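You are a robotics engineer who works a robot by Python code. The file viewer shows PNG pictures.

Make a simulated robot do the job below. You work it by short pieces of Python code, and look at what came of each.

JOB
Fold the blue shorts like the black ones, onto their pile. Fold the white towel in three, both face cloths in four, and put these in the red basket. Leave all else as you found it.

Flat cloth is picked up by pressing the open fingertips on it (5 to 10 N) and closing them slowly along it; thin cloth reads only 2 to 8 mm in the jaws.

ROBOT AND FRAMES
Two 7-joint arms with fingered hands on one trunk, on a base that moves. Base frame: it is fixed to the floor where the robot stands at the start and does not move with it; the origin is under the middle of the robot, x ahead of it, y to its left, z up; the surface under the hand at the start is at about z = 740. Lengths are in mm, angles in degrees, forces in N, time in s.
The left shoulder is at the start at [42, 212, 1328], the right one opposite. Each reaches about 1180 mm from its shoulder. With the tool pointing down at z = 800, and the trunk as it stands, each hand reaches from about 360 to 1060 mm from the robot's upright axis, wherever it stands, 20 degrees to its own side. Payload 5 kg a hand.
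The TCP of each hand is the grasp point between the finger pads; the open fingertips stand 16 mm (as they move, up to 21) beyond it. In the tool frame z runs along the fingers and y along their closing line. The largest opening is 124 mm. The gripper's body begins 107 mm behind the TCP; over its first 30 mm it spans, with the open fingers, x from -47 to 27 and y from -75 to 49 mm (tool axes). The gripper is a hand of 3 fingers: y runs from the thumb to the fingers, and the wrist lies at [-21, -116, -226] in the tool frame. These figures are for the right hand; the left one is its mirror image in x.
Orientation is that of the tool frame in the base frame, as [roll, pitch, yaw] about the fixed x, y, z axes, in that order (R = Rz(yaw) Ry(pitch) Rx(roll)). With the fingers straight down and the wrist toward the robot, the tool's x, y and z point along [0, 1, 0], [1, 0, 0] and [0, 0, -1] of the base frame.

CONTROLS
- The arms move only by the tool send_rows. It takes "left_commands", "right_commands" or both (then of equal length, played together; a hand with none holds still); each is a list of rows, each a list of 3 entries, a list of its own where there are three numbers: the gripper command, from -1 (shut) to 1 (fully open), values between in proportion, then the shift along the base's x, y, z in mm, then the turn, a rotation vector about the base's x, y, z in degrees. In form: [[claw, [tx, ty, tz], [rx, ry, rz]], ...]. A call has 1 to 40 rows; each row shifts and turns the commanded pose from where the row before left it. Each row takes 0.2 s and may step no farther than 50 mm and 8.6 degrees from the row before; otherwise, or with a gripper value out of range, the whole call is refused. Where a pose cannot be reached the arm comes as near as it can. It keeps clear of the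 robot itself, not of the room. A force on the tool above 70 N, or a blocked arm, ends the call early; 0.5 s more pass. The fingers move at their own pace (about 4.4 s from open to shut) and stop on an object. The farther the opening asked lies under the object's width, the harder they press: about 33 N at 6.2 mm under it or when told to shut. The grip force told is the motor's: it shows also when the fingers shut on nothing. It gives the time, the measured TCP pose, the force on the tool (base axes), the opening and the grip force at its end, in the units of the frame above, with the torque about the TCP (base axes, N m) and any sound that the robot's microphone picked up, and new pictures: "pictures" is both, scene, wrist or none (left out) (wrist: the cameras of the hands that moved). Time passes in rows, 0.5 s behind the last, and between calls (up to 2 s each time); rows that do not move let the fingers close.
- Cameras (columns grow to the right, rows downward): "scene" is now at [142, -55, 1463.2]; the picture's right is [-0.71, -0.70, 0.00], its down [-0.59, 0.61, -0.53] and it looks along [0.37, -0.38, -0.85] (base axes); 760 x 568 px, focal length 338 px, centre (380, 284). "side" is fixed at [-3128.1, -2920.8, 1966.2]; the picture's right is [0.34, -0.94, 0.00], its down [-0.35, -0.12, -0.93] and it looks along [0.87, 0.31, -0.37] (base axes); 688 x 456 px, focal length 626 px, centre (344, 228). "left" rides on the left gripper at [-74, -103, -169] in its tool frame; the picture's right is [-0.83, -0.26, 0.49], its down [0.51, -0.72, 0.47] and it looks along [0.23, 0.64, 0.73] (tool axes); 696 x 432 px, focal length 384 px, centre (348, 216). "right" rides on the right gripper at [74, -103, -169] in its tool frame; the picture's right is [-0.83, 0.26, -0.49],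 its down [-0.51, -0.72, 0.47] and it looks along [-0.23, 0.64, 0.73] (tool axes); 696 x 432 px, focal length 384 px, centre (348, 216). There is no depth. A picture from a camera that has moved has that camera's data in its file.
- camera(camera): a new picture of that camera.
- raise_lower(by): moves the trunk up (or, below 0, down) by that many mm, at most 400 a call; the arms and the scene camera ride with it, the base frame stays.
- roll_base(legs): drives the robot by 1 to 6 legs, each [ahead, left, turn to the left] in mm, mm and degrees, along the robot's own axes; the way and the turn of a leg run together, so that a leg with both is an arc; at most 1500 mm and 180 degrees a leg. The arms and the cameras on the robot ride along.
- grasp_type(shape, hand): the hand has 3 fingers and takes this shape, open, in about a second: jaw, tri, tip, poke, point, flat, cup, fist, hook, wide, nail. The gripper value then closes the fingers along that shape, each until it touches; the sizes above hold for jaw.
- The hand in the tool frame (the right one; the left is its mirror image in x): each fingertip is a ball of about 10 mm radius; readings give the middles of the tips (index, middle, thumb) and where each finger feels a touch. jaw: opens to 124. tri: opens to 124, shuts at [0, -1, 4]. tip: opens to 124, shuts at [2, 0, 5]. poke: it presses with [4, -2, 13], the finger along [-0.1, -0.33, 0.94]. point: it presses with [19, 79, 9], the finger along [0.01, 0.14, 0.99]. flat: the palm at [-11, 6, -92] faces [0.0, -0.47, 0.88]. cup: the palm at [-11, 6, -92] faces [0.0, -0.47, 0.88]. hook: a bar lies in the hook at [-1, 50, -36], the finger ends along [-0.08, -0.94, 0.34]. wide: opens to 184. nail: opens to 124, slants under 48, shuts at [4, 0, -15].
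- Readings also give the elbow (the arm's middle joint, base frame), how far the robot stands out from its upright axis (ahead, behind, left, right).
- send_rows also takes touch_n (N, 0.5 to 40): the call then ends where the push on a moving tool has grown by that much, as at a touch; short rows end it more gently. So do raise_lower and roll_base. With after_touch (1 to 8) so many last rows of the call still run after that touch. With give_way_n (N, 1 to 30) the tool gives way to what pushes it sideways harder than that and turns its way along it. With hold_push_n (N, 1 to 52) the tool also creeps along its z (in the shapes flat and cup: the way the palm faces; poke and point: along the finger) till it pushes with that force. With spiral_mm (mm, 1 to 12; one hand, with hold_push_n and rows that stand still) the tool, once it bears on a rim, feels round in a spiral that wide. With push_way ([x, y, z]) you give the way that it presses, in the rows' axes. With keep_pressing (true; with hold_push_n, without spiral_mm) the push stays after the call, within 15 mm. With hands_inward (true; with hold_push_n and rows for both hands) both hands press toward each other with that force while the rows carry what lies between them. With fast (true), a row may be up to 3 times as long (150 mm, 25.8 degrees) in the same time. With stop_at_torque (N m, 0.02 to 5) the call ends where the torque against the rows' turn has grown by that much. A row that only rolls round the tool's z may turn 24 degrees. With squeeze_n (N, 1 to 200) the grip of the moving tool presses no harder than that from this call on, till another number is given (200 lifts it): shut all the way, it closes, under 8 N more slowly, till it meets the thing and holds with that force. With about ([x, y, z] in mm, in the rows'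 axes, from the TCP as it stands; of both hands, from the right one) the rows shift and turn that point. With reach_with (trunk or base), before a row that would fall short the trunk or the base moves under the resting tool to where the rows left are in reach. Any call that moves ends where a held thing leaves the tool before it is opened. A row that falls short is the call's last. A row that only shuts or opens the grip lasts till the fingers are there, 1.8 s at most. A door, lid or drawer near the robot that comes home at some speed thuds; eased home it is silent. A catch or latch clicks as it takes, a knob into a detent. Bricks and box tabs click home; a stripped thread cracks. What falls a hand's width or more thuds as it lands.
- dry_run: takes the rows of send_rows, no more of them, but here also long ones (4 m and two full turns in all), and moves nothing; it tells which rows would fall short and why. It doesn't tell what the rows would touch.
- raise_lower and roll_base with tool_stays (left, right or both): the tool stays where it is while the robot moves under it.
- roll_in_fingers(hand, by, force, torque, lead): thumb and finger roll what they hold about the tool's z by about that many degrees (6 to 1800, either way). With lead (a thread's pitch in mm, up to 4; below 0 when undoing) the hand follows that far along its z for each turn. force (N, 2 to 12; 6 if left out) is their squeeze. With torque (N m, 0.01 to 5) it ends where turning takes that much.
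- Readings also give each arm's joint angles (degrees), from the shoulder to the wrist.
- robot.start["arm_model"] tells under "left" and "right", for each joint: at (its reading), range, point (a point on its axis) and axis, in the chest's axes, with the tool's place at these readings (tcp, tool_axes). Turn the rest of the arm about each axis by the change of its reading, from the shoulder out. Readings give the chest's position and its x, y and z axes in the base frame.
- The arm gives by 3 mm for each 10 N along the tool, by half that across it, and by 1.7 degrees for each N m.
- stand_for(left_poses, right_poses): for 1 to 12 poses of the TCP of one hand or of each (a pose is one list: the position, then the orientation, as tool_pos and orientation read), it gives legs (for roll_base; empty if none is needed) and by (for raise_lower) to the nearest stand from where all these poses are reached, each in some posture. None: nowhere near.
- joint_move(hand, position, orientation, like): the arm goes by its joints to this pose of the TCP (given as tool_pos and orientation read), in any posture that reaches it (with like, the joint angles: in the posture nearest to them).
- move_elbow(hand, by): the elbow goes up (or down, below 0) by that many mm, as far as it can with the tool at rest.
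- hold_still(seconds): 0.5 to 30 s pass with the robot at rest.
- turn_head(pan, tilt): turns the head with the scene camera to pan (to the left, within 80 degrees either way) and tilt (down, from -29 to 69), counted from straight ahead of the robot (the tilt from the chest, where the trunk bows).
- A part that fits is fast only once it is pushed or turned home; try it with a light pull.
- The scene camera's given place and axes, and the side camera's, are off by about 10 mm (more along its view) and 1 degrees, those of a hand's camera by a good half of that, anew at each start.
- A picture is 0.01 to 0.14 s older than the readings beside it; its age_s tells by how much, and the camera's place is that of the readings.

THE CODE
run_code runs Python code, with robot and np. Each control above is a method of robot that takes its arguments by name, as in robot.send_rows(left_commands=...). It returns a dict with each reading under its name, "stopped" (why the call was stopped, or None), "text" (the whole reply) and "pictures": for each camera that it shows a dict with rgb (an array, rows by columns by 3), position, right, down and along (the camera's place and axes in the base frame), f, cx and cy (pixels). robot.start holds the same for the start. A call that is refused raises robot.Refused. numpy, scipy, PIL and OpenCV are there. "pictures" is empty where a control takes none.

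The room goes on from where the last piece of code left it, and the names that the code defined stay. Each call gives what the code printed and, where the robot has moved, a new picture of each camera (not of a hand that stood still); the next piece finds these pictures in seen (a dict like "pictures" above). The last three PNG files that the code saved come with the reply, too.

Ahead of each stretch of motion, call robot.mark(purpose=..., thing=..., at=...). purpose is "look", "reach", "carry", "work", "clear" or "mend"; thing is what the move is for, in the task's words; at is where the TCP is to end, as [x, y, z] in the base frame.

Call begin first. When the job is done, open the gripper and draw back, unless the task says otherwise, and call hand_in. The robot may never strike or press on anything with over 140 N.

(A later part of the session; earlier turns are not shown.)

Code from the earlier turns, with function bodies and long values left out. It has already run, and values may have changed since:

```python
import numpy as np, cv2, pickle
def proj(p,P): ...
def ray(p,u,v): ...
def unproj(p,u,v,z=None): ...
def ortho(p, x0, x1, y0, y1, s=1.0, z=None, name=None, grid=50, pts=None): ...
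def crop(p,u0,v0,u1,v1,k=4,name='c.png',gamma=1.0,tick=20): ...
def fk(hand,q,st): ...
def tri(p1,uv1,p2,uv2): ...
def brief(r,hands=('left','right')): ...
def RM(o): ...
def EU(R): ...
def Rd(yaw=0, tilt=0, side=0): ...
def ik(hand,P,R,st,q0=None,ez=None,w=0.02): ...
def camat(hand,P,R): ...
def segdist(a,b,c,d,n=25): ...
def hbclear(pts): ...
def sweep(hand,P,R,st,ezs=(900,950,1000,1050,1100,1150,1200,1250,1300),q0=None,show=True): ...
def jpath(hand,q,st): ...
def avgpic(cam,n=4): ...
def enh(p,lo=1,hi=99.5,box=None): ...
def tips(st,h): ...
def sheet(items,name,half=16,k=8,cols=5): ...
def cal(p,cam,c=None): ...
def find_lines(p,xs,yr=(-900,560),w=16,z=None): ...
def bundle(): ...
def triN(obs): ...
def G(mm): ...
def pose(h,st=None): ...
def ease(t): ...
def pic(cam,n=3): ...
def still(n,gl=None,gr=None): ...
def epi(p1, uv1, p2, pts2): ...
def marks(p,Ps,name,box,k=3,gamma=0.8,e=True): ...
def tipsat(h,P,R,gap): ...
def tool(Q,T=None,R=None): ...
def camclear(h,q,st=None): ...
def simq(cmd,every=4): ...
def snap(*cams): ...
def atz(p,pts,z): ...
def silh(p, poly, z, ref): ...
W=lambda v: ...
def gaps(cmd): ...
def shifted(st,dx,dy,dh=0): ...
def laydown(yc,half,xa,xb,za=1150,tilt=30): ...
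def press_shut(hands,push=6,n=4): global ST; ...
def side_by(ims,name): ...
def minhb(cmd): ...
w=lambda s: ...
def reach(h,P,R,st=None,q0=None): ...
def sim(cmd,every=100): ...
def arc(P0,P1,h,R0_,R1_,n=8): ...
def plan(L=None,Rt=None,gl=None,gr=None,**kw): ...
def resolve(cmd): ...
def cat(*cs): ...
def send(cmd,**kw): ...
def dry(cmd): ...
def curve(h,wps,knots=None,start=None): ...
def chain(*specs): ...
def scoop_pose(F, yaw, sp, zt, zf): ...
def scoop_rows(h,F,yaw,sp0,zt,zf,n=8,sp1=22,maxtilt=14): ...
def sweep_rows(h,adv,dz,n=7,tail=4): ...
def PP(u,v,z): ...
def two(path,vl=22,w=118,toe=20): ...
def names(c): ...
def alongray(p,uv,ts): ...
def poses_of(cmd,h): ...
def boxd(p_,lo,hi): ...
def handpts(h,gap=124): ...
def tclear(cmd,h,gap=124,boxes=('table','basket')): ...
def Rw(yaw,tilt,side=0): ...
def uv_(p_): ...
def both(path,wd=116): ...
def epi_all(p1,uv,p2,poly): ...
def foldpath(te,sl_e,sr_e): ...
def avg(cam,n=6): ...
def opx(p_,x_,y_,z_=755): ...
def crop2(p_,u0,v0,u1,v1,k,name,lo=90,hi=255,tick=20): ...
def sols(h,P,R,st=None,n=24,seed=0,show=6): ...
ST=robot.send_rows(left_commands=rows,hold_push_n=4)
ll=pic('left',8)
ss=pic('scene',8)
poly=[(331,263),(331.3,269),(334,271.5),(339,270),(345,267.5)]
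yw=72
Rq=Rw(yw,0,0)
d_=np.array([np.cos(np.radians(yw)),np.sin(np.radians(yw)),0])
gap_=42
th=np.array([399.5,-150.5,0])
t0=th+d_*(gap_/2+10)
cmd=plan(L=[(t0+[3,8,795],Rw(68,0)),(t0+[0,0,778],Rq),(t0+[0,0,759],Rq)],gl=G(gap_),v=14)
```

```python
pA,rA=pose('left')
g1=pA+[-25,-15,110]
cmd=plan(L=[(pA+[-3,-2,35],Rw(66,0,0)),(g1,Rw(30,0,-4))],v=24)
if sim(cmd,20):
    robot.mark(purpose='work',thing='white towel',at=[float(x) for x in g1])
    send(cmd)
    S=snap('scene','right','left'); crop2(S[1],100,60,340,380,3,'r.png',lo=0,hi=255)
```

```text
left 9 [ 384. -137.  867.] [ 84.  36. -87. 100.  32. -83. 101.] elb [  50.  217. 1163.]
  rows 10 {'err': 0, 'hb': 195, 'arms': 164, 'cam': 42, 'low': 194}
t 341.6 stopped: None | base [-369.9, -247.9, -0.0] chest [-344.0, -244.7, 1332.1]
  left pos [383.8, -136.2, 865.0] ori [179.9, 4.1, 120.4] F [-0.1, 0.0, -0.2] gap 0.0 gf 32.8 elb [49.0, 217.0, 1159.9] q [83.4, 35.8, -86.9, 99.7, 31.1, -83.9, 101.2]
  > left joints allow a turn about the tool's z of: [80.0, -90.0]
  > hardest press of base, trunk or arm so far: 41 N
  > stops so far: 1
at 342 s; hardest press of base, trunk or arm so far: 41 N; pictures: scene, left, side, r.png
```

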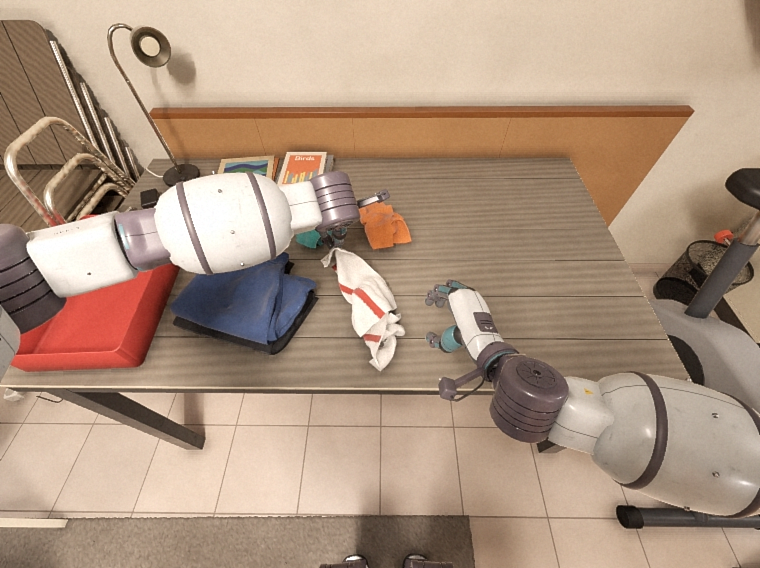

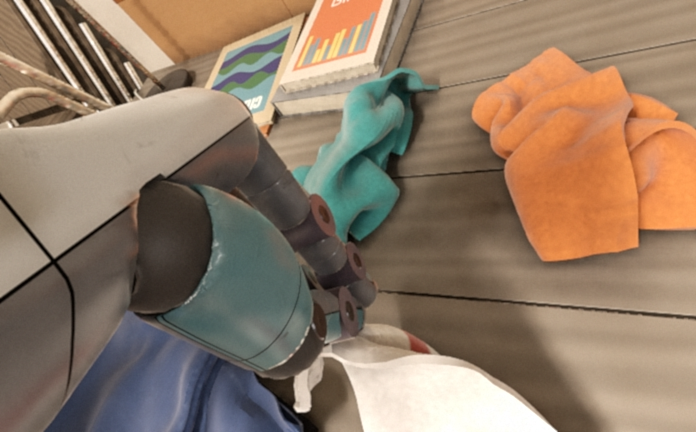

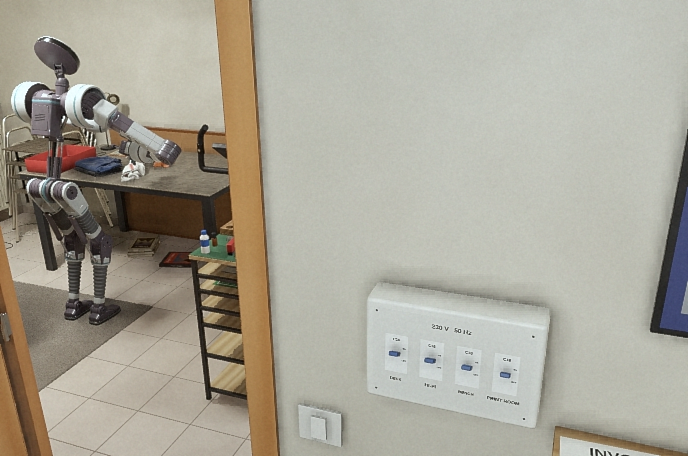

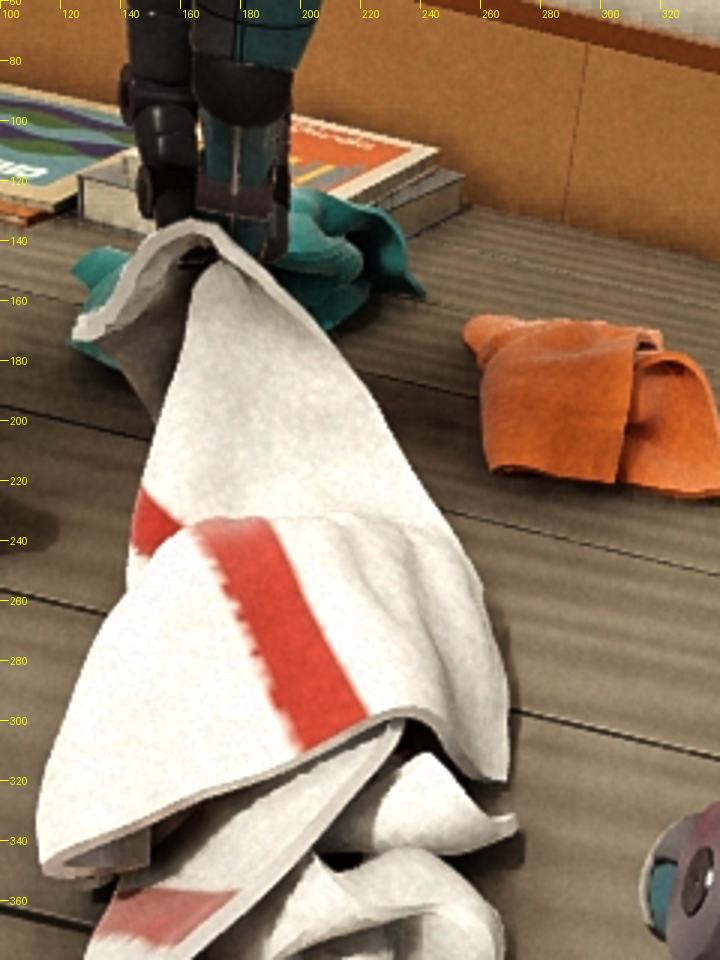

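```python
g1=np.array([275,-205,1225.])
cmd=plan(L=[((330,-175,1020),Rw(10,8,-14)),(g1,Rw(0,20,-30))],Rt=[((190,-400,900),Rw(0,20,45))],v=34)
if sim(cmd,20):
    robot.mark(purpose='work',thing='white towel',at=[float(x) for x in g1])
    send(cmd)
    S=snap('scene','right','left'); crop2(S[0],290,40,480,380,3,'c.png',lo=0,hi=255)
```

```text
left 15 [ 275. -205. 1225.] [ 96.  55. -72. 133.  39. -61.  92.] elb [ -29.  341. 1278.]
   right 15 [ 190. -400.  900.] [ 34.  68. -54. 123. -23. -15. 124.] elb [-247. -890. 1135.]
  rows 16 {'err': 0, 'hb': 187, 'arms': 187, 'cam': 5, 'low': 200}
t 345.7 stopped: None | base [-369.9, -247.9, -0.0] chest [-343.9, -244.7, 1332.0]
  left pos [275.3, -205.5, 1224.7] ori [157.2, 28.1, 78.6] F [0.2, 0.2, -0.1] gap 0.0 gf 0.1 elb [-29.1, 341.9, 1279.1] q [96.7, 55.6, -72.7, 133.3, 39.1, -60.9, 91.6]
  right pos [189.9, -399.8, 900.0] ori [152.5, -41.7, 109.2] F [-0.4, 0.1, -0.2] gap 47.7 gf 0.1 elb [-247.0, -889.9, 1134.9] q [34.4, 68.1, -54.4, 123.3, -24.2, -15.2, 124.6]
  > left joints allow a turn about the tool's z of: [40.0, -90.0]
  > right joints allow a turn about the tool's z of: [130.0, -360.0]
  > hardest press of base, trunk or arm so far: 41 N
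  > stops so far: 1
at 346 s; hardest press of base, trunk or arm so far: 41 N; pictures: scene, right, left, side, c.png
```

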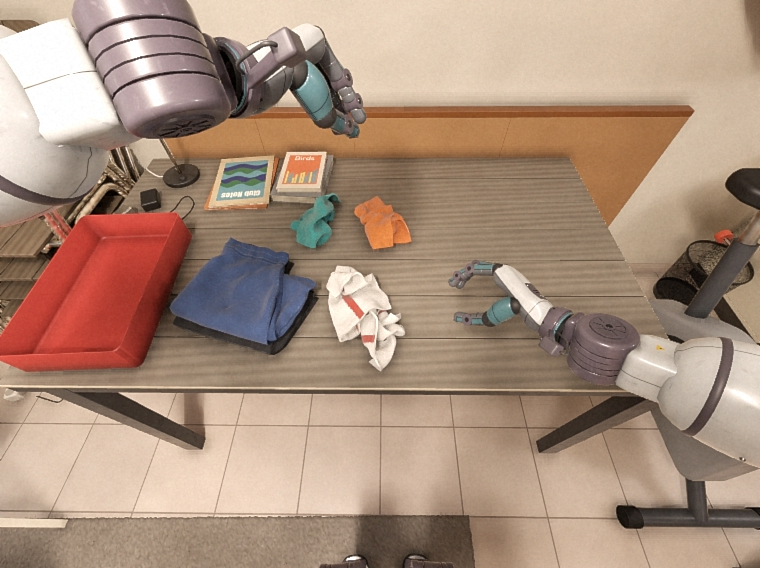

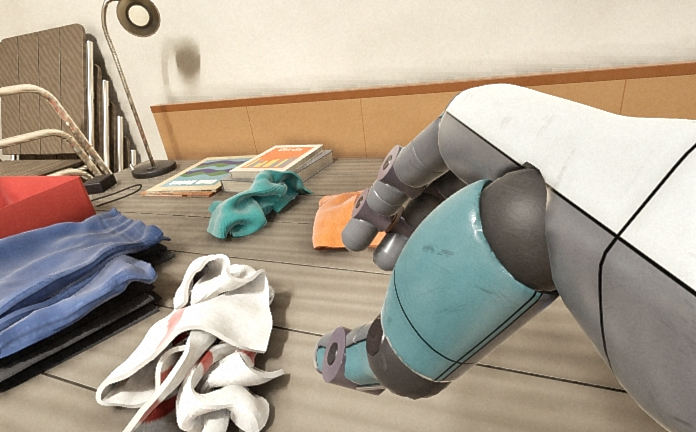

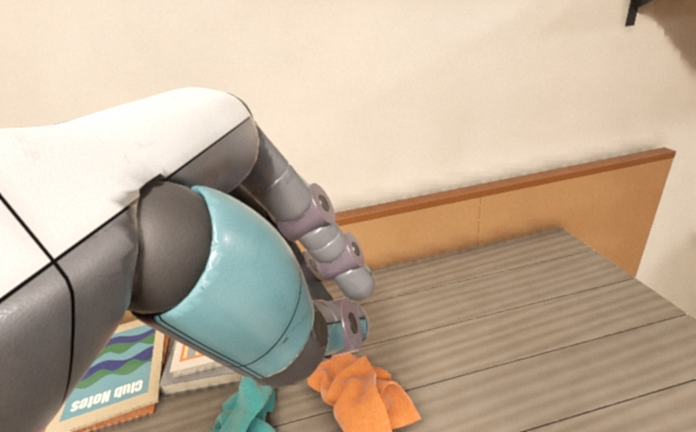

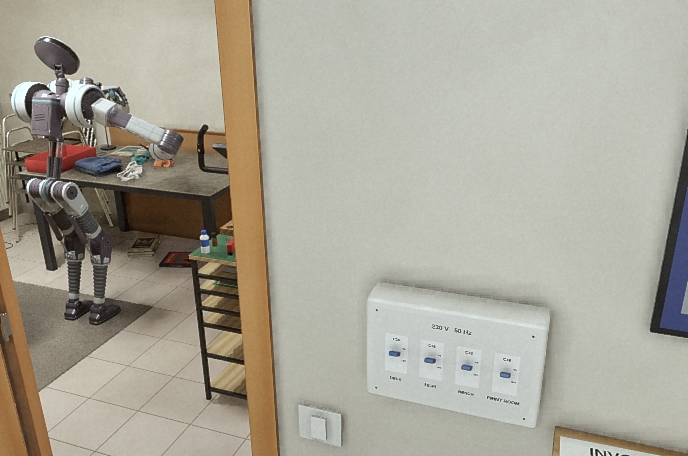

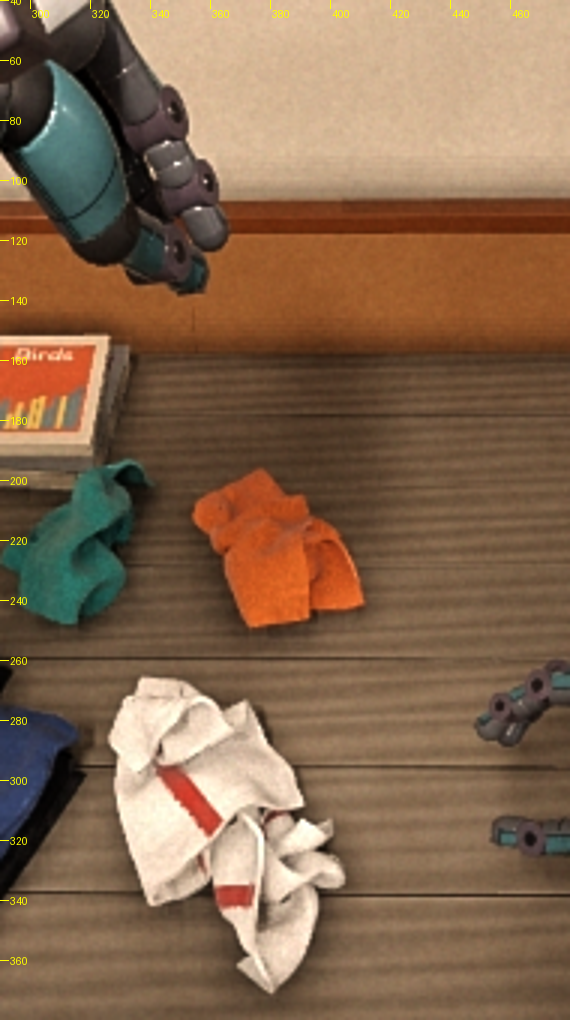

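```python
rr=pic('right',8); crop2(rr,85,240,305,432,5,'r.png',lo=20,hi=255,tick=10)
ss=pic('scene',8); crop2(ss,315,255,415,380,8,'c.png',lo=40,tick=10)
print(ST['text'][:900])
```

```text
time_s: 345.7
left_tool_pos: [275.3, -205.5, 1224.7]
left_orientation: [157.2, 28.1, 78.6]
left_force: [0.2, 0.2, -0.1]
left_moment: [-0.02, 0.01, -0.03]
left_finger_gap: 0.0
left_grasp_force: 0.1
left_shape: jaw
left_fingertips: [[-10.2, 6.5, 6.7], [16.2, 6.5, 4.3], [0.7, -11.9, 1.1]]
left_joint angles: [96.7, 55.6, -72.7, 133.3, 39.1, -60.9, 91.6]
left_elbow: [-29.1, 341.9, 1279.1]
right_tool_pos: [189.9, -399.8, 900.0]
right_orientation: [152.5, -41.7, 109.2]
right_force: [-0.4, 0.1, -0.2]
right_moment: [0.03, -0.04, -0.05]
right_finger_gap: 47.7
right_grasp_force: 0.1
right_shape: jaw
right_fingertips: [[8.7, 34.6, 5.0], [-16.2, 35.1, 5.0], [-0.4, -36.0, 3.4]]
right_joint angles: [34.4, 68.1, -54.4, 123.3, -24.2, -15.2, 124.6]
right_elbow: [-247.0, -889.9, 1134.9]
left joints allow a turn about the tool's z of: [40.0, -90.0]
right joints allow a turn about the tool's z of: [130.0, -3
at 346 s; hardest press of base, trunk or arm so far: 41 N; pictures: r.png, c.png
```

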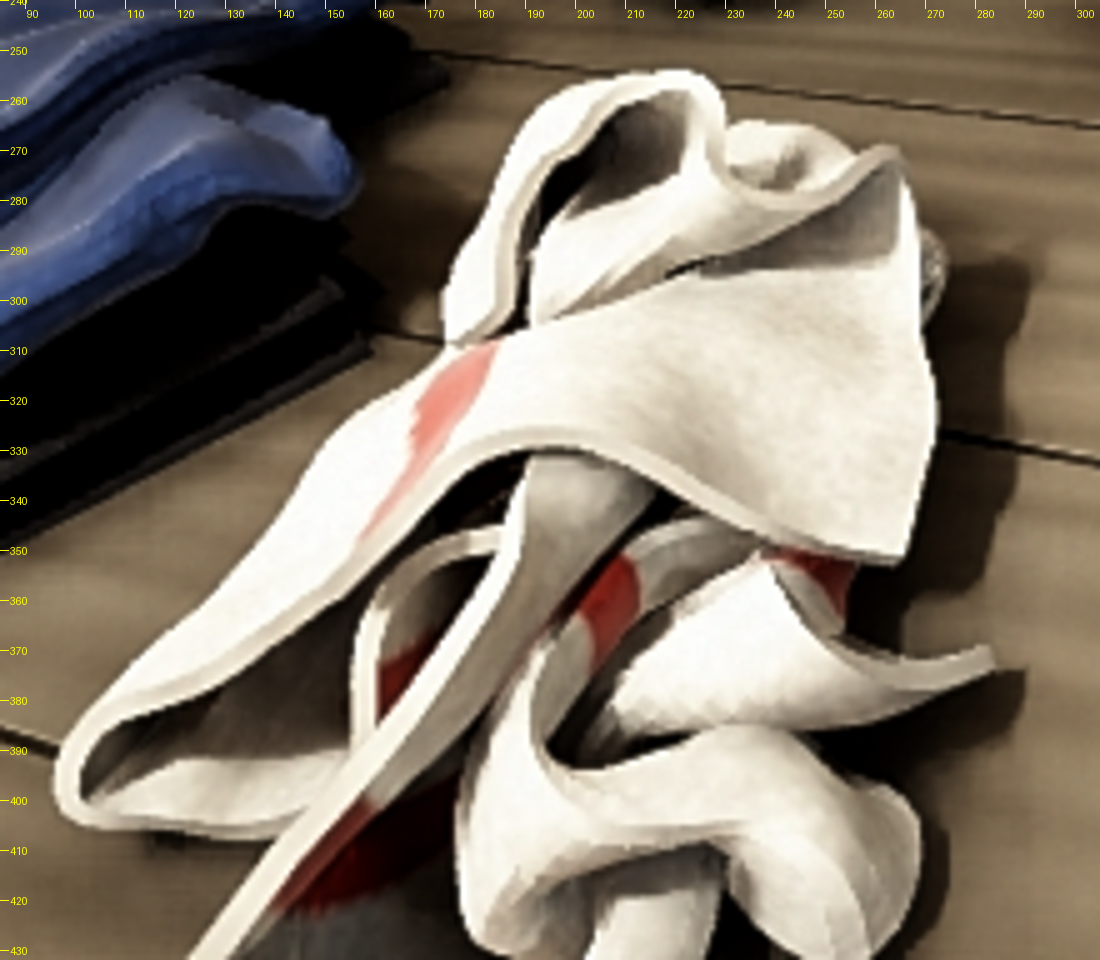

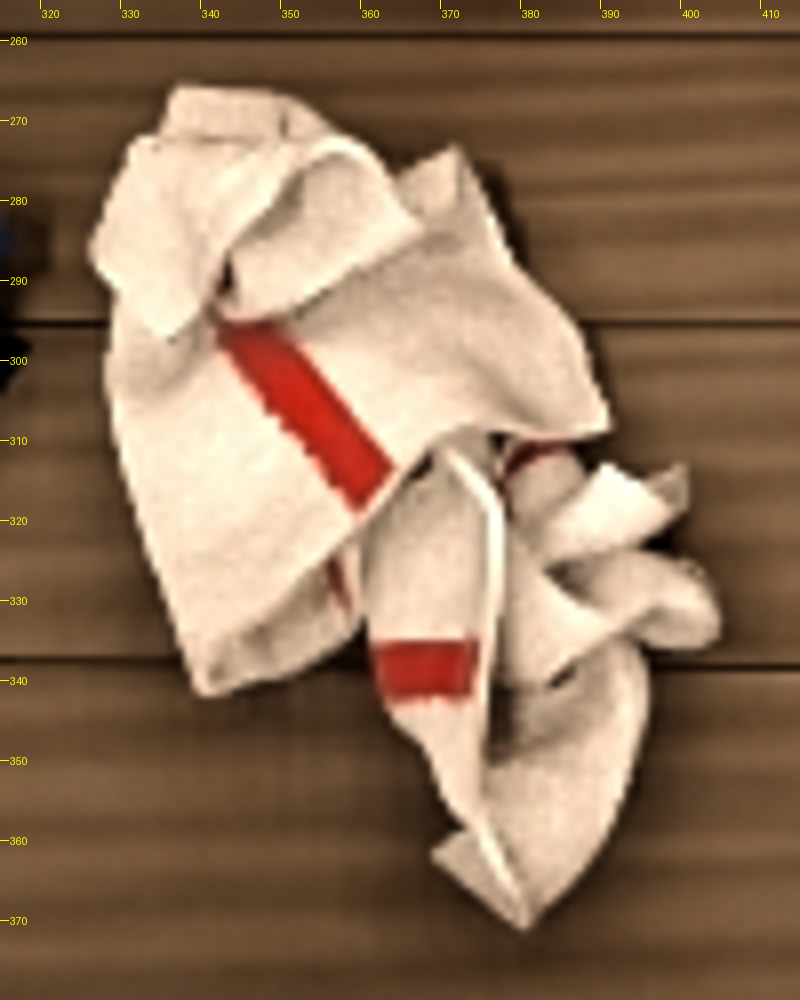

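```python
print('D',triN([(rr,(266,351.5)),(ss,(391.3,308.7))]))
poly=[(391.3,308.7),(383,310),(376,308.5),(370,309),(364,313.5),(360,319)]
for uv in [(250,349),(235,344),(215,333),(195,326),(175,331)]:
    print('long',uv,[(np.round(b[2]).tolist(),np.round(b[3]).tolist()) for b in epi_all(rr,uv,ss,poly)])
poly=[(391.3,308.7),(387,296),(379,288),(375,279),(372,273)]
for uv in [(270,335),(272,318),(269,303),(267,285)]:
    print('short',uv,[(np.round(b[2]).tolist(),np.round(b[3]).tolist()) for b in epi_all(rr,uv,ss,poly)])
print('other corner',triN([(rr,(283,371)),(ss,(400.7,313))]), triN([(rr,(238,353)),(ss,(390.5,313))]))
ortho(ss,80,420,-350,-80,s=2.8,z=760,name='o.png')
for yw,tl in [(55,0),(55,20),(40,20)]:
    print(yw,tl); reach('left',np.array([275,-250,762.]),Rw(yw,tl,0))
```

```text
D (array([ 252.8, -268.3,  765.1]), [[-1.4, 2.6], [0.2, -1.0]])
long (250, 349) [([238.0, -267.0, 785.0], [391.0, 308.0])]
long (235, 344) [([257.0, -232.0, 766.0], [377.0, 306.0]), ([227.0, -263.0, 800.0], [390.0, 309.0])]
long (215, 333) [([238.0, -232.0, 797.0], [377.0, 306.0]), ([211.0, -264.0, 827.0], [391.0, 309.0])]
long (195, 326) [([221.0, -232.0, 820.0], [376.0, 307.0]), ([201.0, -257.0, 842.0], [388.0, 309.0])]
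long (175, 331) [([215.0, -214.0, 816.0], [369.0, 310.0]), ([193.0, -245.0, 842.0], [382.0, 312.0])]
short (270, 335) [([276.0, -261.0, 766.0], [388.0, 300.0])]
short (272, 318) [([303.0, -247.0, 764.0], [383.0, 292.0])]
short (269, 303) [([319.0, -235.0, 769.0], [378.0, 285.0])]
short (267, 285) [([334.0, -226.0, 782.0], [374.0, 277.0])]
other corner (array([ 243.4, -290.8,  757.1]), [[-0.6, 1.2], [0.1, -0.5]]) (array([ 223.8, -264.8,  791.4]), [[-1.1, 2.1], [0.2, -0.8]])
55 0
   left [ 275. -250.  762.] [  74.   18.  -90.   93.   30. -107.  130.] err 0.0 0.0 elb [  63.   84. 1068.] wr [ 191. -333.  988.] cam 87 hb 718
55 20
   left [ 275. -250.  762.] [  83.    9. -109.   88.   31. -114.  142.] err 0.0 0.0 elb [ 104.   12. 1115.] wr [ 151. -390.  934.] cam 99 hb 652
40 20
   left [ 275. -250.  762.] [  73.   17.  -98.   95.    7. -111.  122.] err 0.0 0.0 elb [  57.   69. 1054.] wr [ 119. -353.  934.] cam 88 hb 676
at 346 s; hardest press of base, trunk or arm so far: 41 N; pictures: o.png
```

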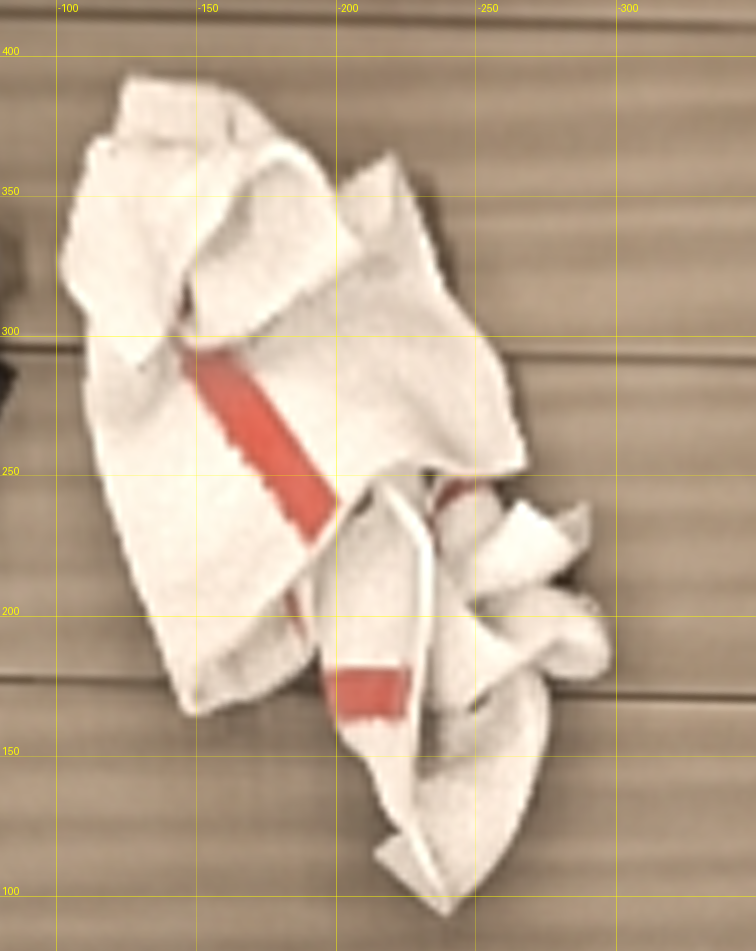

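```python
Rq=Rw(-70,-42,0); outv=np.array([0.342,-0.94,0])
gD=np.array([273.5,-242.5,773.])
print(np.round(tipsat('right',gD,Rq,38),1))
sols('right',gD,Rq,show=4)
cmd=plan(Rt=[((240,-370,870),Rw(-25,-5,42)),((285,-305,810),Rw(-60,-35,12)),(gD+outv*34+[0,0,2],Rq)],L=[((260,-60,1130),Rw(0,12,-42)),((230,40,1000),Rw(0,5,-55))],gl=G(48),gr=G(38),v=32)
print(sim(cmd,3)); tclear(cmd,'right',38)
```

```text
[[ 288.4 -257.2  750.6]
 [ 264.7 -265.1  749.9]
 [ 265.4 -220.4  790.2]]
46 right [ 274. -242.  773.] [  86.   31.  -98.   92. -106.   69.  -46.] err 0.0 0.0 elb [  70. -675. 1164.] wr [ 276. -311. 1018.] cam 52 hb 352
44 right [ 274. -242.  773.] [  90.   31. -103.   92. -103.   65.  -45.] err 0.0 0.0 elb [  81. -671. 1187.] wr [ 276. -311. 1018.] cam 52 hb 359
44 right [ 274. -242.  773.] [  83.   32.  -94.   92. -108.   71.  -47.] err 0.0 0.0 elb [  62. -677. 1148.] wr [ 276. -311. 1018.] cam 53 hb 347
40 right [ 274. -242.  773.] [ 79.  32. -88.  92.  69. -75. 132.] err 0.0 0.0 elb [  50. -677. 1124.] wr [ 276. -311. 1018.] cam 54 hb 343
   left 2 [ 274. -179. 1212.] [ 95.  60. -73. 133.  41. -56.  91.] elb [ -60.  364. 1277.]
   right 2 [ 202. -395.  895.] [ 41.  67. -61. 124. -13. -23. 121.] elb [-225. -886. 1137.]
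   left 5 [ 268. -113. 1173.] [ 90.  70. -74. 132.  46. -41.  86.] elb [-136.  406. 1278.]
   right 5 [ 232. -377.  877.] [ 49.  61. -66. 124.   7. -44. 119.] elb [-176. -860. 1113.]
   left 8 [ 259.  -53. 1124.] [ 87.  78. -78. 128.  56. -26.  77.] elb [-197.  428. 1285.]
   right 8 [ 259. -353.  855.] [ 57.  52. -66. 119.  27. -64. 119.] elb [-112. -813. 1086.]
   left 11 [ 246.   -2. 1065.] [ 84.  83. -84. 122.  80. -12.  53.] elb [-234.  437. 1290.]
   right 11 [ 282. -322.  826.] [ 62.  41. -65. 108.  43. -80. 122.] elb [ -48. -748. 1065.]
   left 14 [ 233.   34. 1011.] [ 61.  83. -68. 116. 134. -10.  -2.] elb [-252.  438. 1270.]
   right 14 [ 285. -284.  787.] [ 64.  33. -64.  95.  55. -87. 123.] elb [ -13. -687. 1044.]
   left 16 [ 230.   40. 1000.] [ 56.  83. -64. 115. 143. -11. -11.] elb [-255.  438. 1264.]
   right 16 [ 285. -274.  775.] [ 64.  31. -64.  92.  57. -88. 122.] elb [  -8. -673. 1039.]
  rows 17 {'err': np.float64(0.1), 'hb': 164, 'arms': 273, 'cam': 21, 'low': 199}
True
  clear right [(('table', 'index'), (5, 16)), (('table', 'middle'), (5, 16)), (('table', 'fingmid'), (30, 16)), (('table', 'thumb'), (44, 16)), (('table', 'body'), (85, 16))]
at 346 s; hardest press of base, trunk or arm so far: 41 N; pictures: none, as the robot has not moved
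```

```python
gD=np.array([273.5,-242.5,776.])
cmd=plan(Rt=[((240,-370,870),Rw(-25,-5,42)),((285,-305,812),Rw(-60,-35,12)),(gD+outv*34+[0,0,1],Rq)],L=[((260,-70,1140),Rw(0,10,-42)),((250,15,1050),Rw(0,-3,-52))],gl=G(48),gr=G(38),v=32)
robot.mark(purpose='mend',thing='white towel',at=[float(x) for x in gD])
send(cmd)
S=snap('scene','right','left'); crop2(S[1],150,150,480,432,3,'r.png',lo=0,hi=255)
```

```text
t 349.6 stopped: None | base [-370.0, -247.9, -0.0] chest [-344.3, -244.8, 1332.4]
  left pos [249.3, 14.8, 1050.2] ori [-175.0, 52.1, 94.1] F [0.1, 0.5, 0.1] gap 47.0 gf 0.0 elb [-225.0, 434.1, 1282.8] q [80.5, 81.2, -79.8, 116.8, 105.4, -21.1, 36.6]
  right pos [285.1, -274.6, 777.2] ori [-138.3, 0.0, 20.0] F [-0.5, 0.0, 0.2] gap 38.1 gf 0.0 elb [-4.2, -675.0, 1046.0] q [64.6, 31.0, -65.8, 91.6, 58.1, -87.2, 122.7]
  > left joints allow a turn about the tool's z of: [0.0, -180.0]
  > right joints allow a turn about the tool's z of: [70.0, -80.0]
  > hardest press of base, trunk or arm so far: 41 N
  > stops so far: 1
at 350 s; hardest press of base, trunk or arm so far: 41 N; pictures: scene, right, left, side, r.png
```

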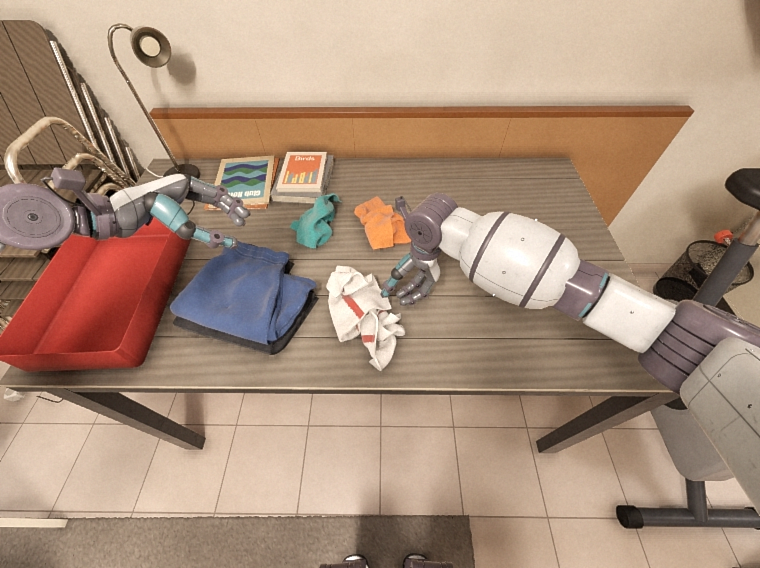

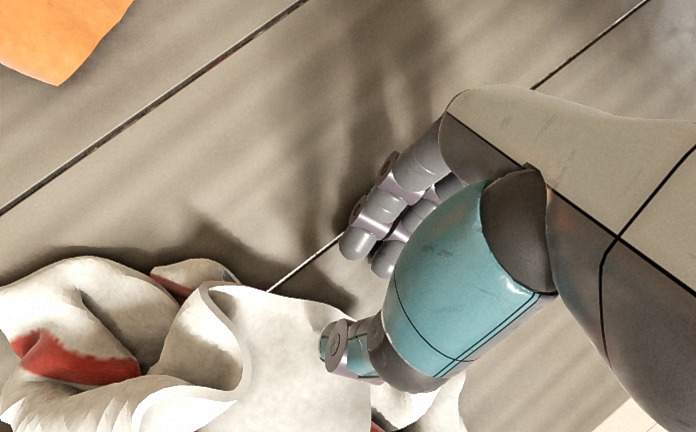

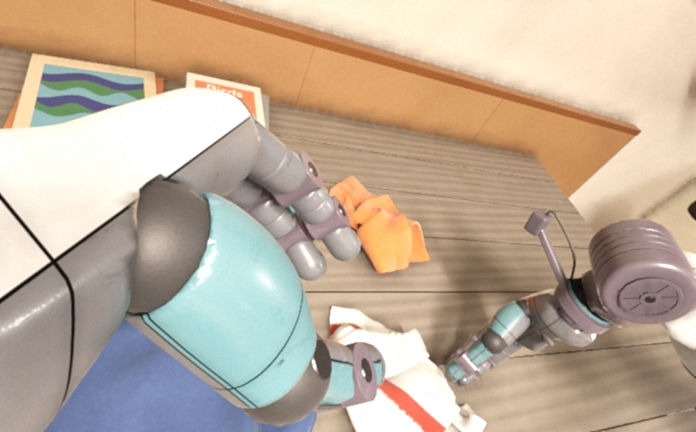

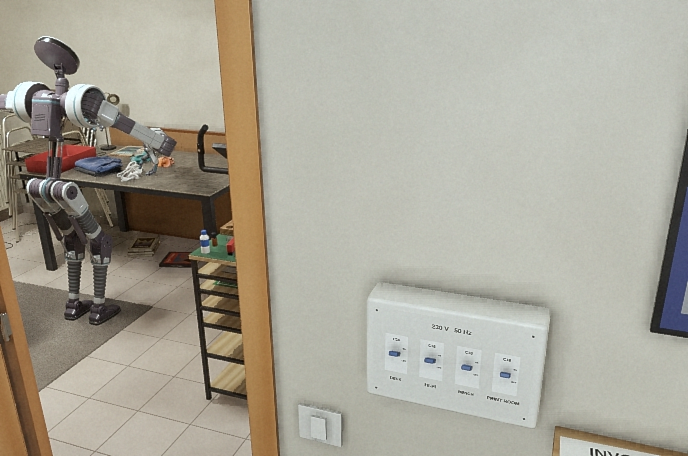

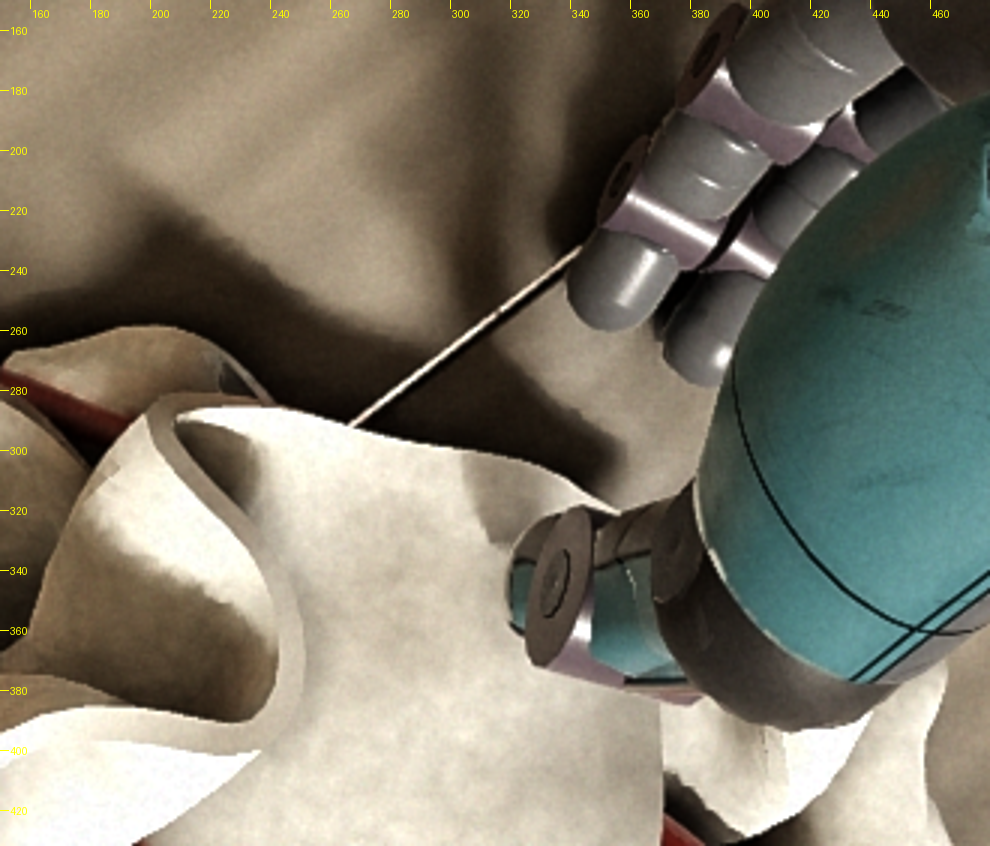

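```python
cmd=chain(dict(Rt=[(gD-outv*2,Rq)],v=12),dict(Rt=[(gD-outv*6+[0,0,-4],Rq)],gr=-1,v=0.9,tail=2))
print(len(cmd['right_commands']))
robot.mark(purpose='mend',thing='white towel',at=[float(x) for x in gD])
send(cmd); print(ST['right_fingertips'])
S=snap('scene','right','left'); crop2(S[1],220,170,480,432,4,'r.png',lo=0,hi=255); crop2(S[0],340,240,440,340,8,'c.png',lo=0,hi=255,tick=10)
```

```text
16
t 355.0 stopped: None | base [-369.9, -247.9, -0.0] chest [-344.2, -244.8, 1332.4]
  right pos [272.1, -236.7, 771.8] ori [-137.9, -0.2, 19.9] F [-0.2, -0.1, 0.5] gap 0.0 gf 33.4 elb [-1.0, -653.0, 1033.0] q [63.7, 28.1, -66.3, 92.0, 56.3, -87.5, 125.4]
  > right joints allow a turn about the tool's z of: [70.0, -90.0]
  > hardest press of base, trunk or arm so far: 41 N
  > stops so far: 1
[[8.9, 5.2, 6.0], [-17.4, 5.7, 5.3], [-0.3, -14.4, 5.5]]
at 355 s; hardest press of base, trunk or arm so far: 41 N; pictures: scene, right, side, r.png, c.png
```

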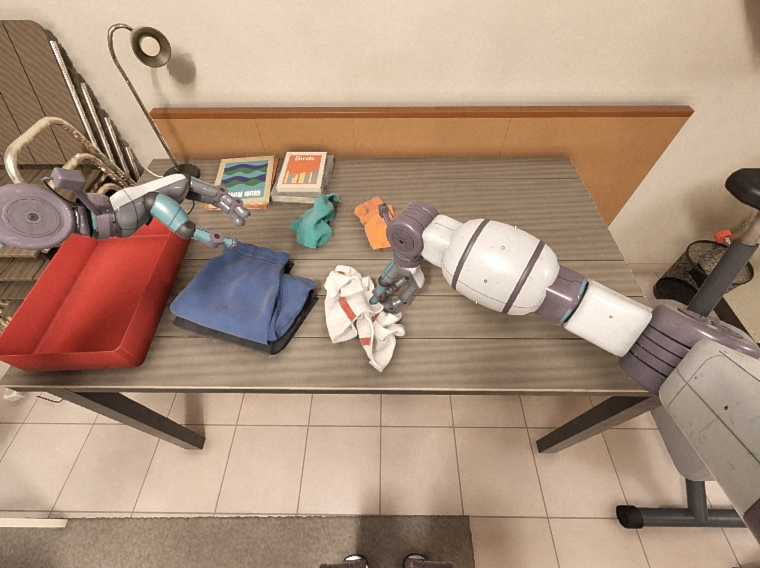

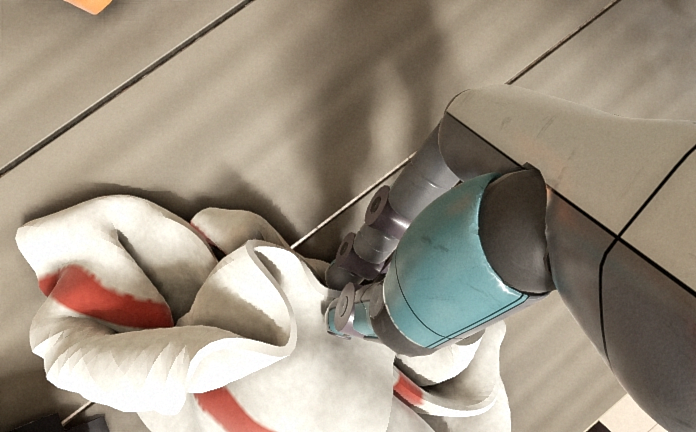

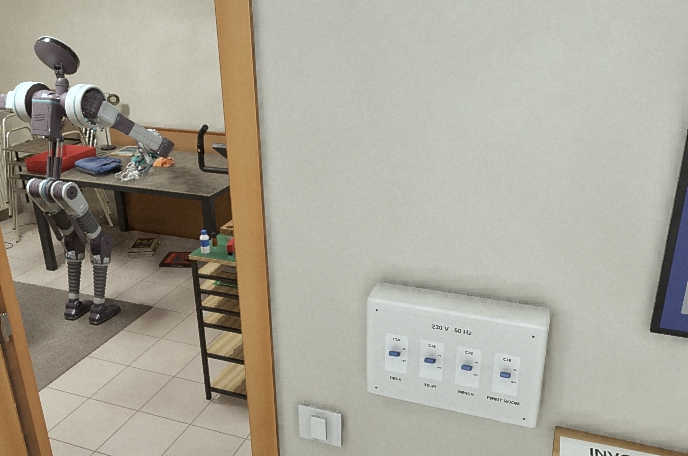

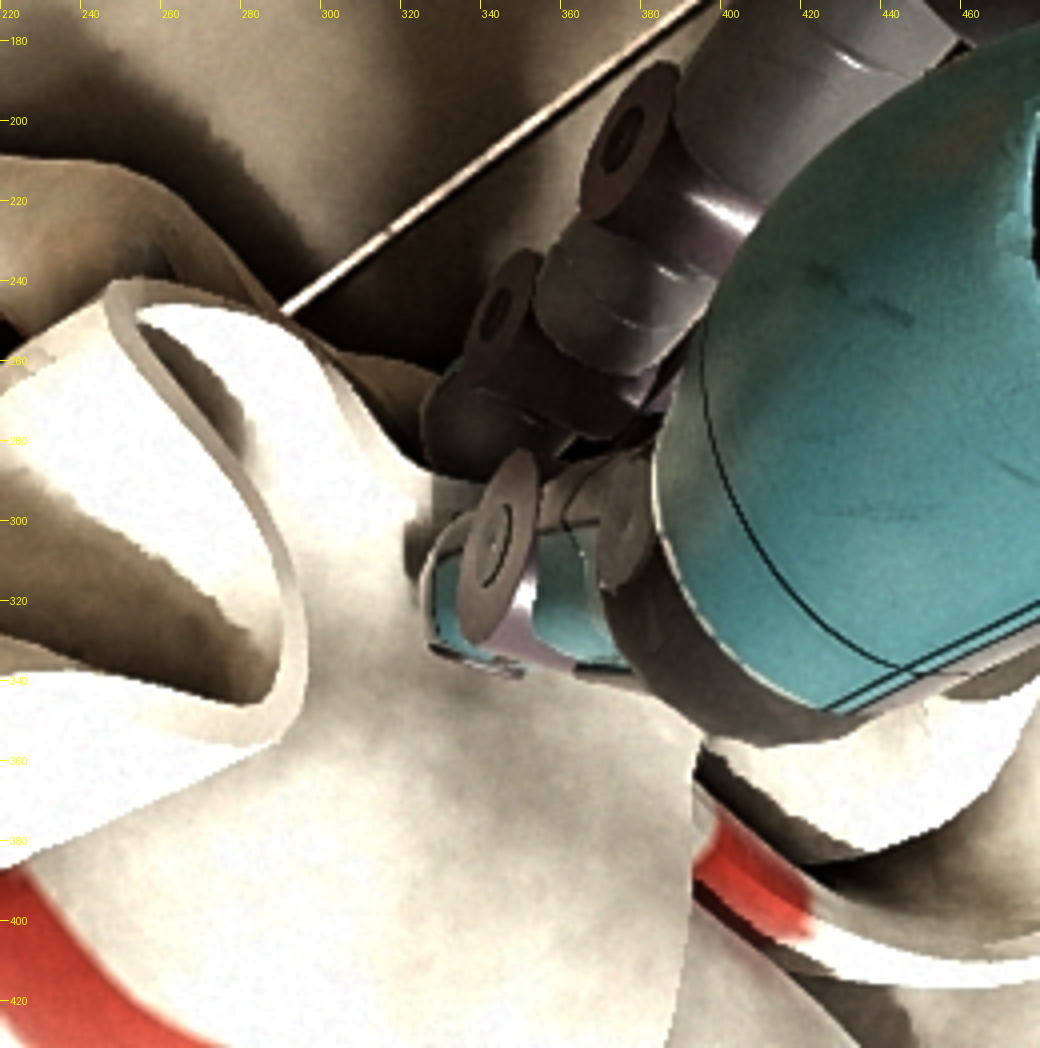

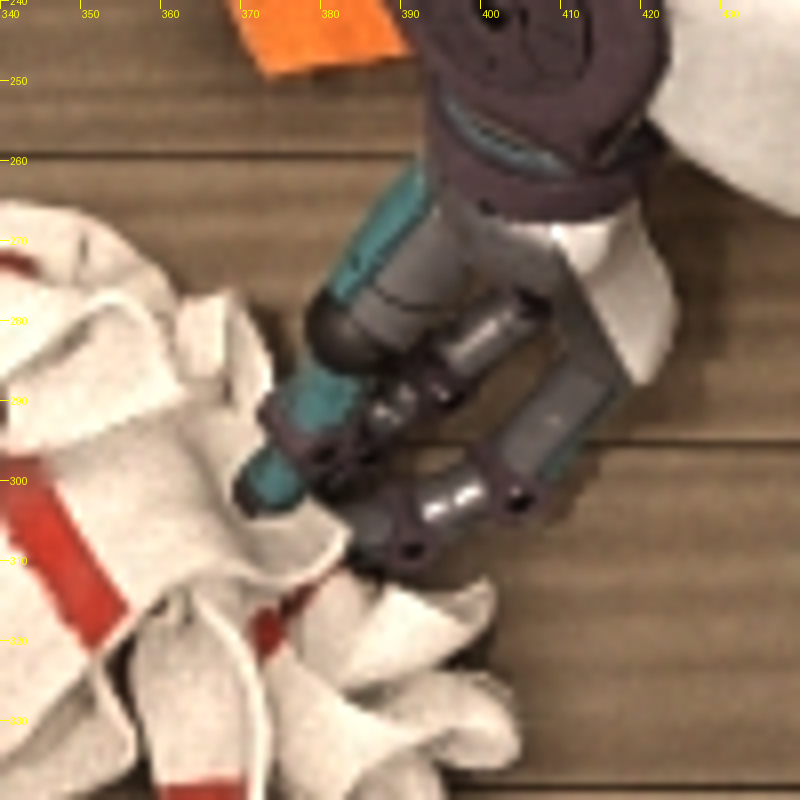

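```python
pA,rA=pose('right')
g1=np.array([312,-345,778.])
cmd=plan(Rt=[(pA+[8,-25,8],rA),(g1,rA)],v=16)
robot.mark(purpose='mend',thing='white towel',at=[float(x) for x in g1])
send(cmd); print(ST['right_fingertips'])
S=snap('scene','right','left'); crop2(S[0],320,240,460,380,6,'c.png',lo=0,hi=255,tick=10)
```

```text
t 357.4 stopped: None | base [-369.9, -247.9, -0.0] chest [-344.1, -244.8, 1332.2]
  right pos [311.9, -344.8, 778.2] ori [-137.9, -0.3, 19.9] F [-0.5, 0.5, 0.0] gap 0.0 gf 32.8 elb [-15.0, -710.1, 1061.9] q [65.2, 35.7, -64.1, 88.8, 61.2, -85.0, 115.8]
  > right joints allow a turn about the tool's z of: [80.0, -250.0]
  > hardest press of base, trunk or arm so far: 41 N
  > stops so far: 1
[[8.9, 5.2, 6.0], [-17.4, 5.7, 5.3], [-0.3, -14.4, 5.5]]
at 357 s; hardest press of base, trunk or arm so far: 41 N; pictures: scene, right, side, c.png
```

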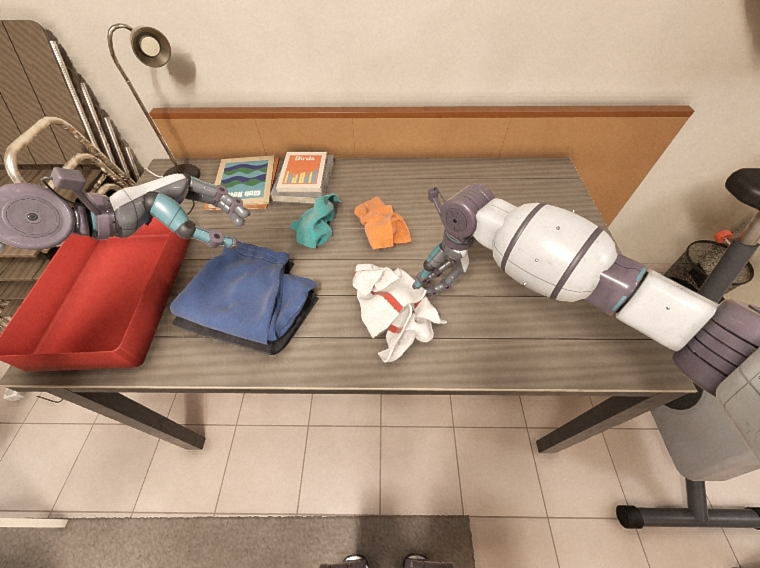

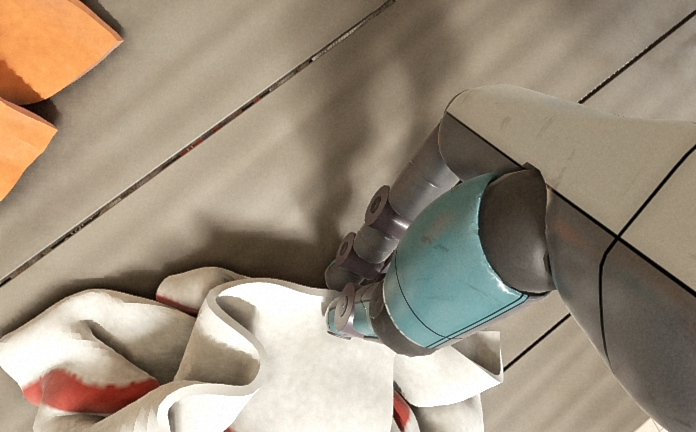

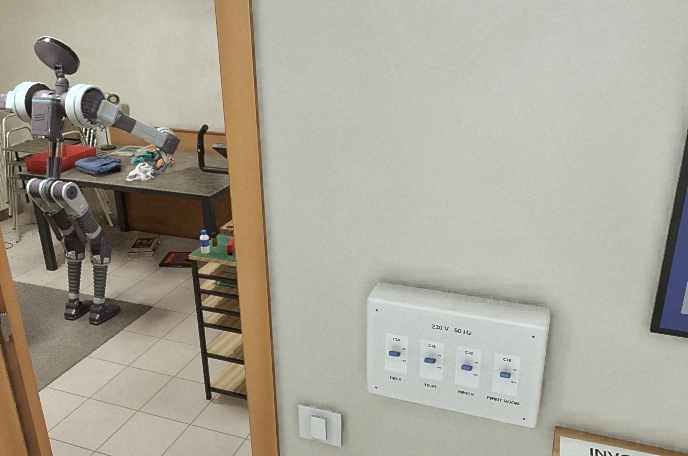

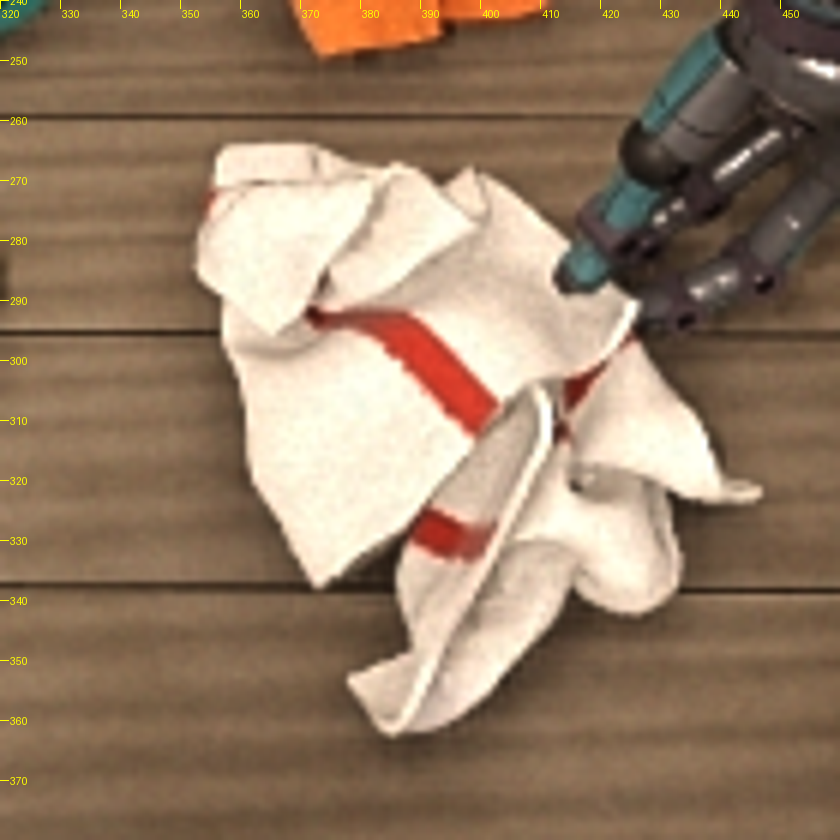

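```python
g1=np.array([300,-352,890.])
cmd=plan(Rt=[(g1,Rw(-55,-25,10))],v=20)
if sim(cmd,20):
    robot.mark(purpose='work',thing='white towel',at=[float(x) for x in g1])
    send(cmd); print(ST['right_fingertips'])
    S=snap('scene','right','left'); crop2(S[0],330,220,480,380,6,'c.png',lo=0,hi=255,tick=10)
```

```text
right 7 [ 300. -352.  890.] [ 72.  40. -67. 107.  49. -93. 119.] elb [  -5. -742. 1111.]
  rows 8 {'err': 0, 'hb': 263, 'arms': 300, 'cam': 49, 'low': 215}
t 359.4 stopped: None | base [-369.9, -247.8, -0.0] chest [-344.0, -244.8, 1332.2]
  right pos [299.5, -351.4, 889.4] ori [-154.4, -8.9, 30.3] F [-0.3, 0.5, -0.6] gap 0.0 gf 33.0 elb [-6.1, -741.0, 1107.7] q [71.3, 40.2, -66.8, 107.0, 49.2, -93.5, 119.2]
  > right joints allow a turn about the tool's z of: [70.0, -90.0]
  > hardest press of base, trunk or arm so far: 41 N
  > stops so far: 1
[[8.9, 5.2, 6.0], [-18.2, 3.9, 3.3], [0.3, -15.0, 5.0]]
at 360 s; hardest press of base, trunk or arm so far: 41 N; pictures: scene, right, side, c.png
```

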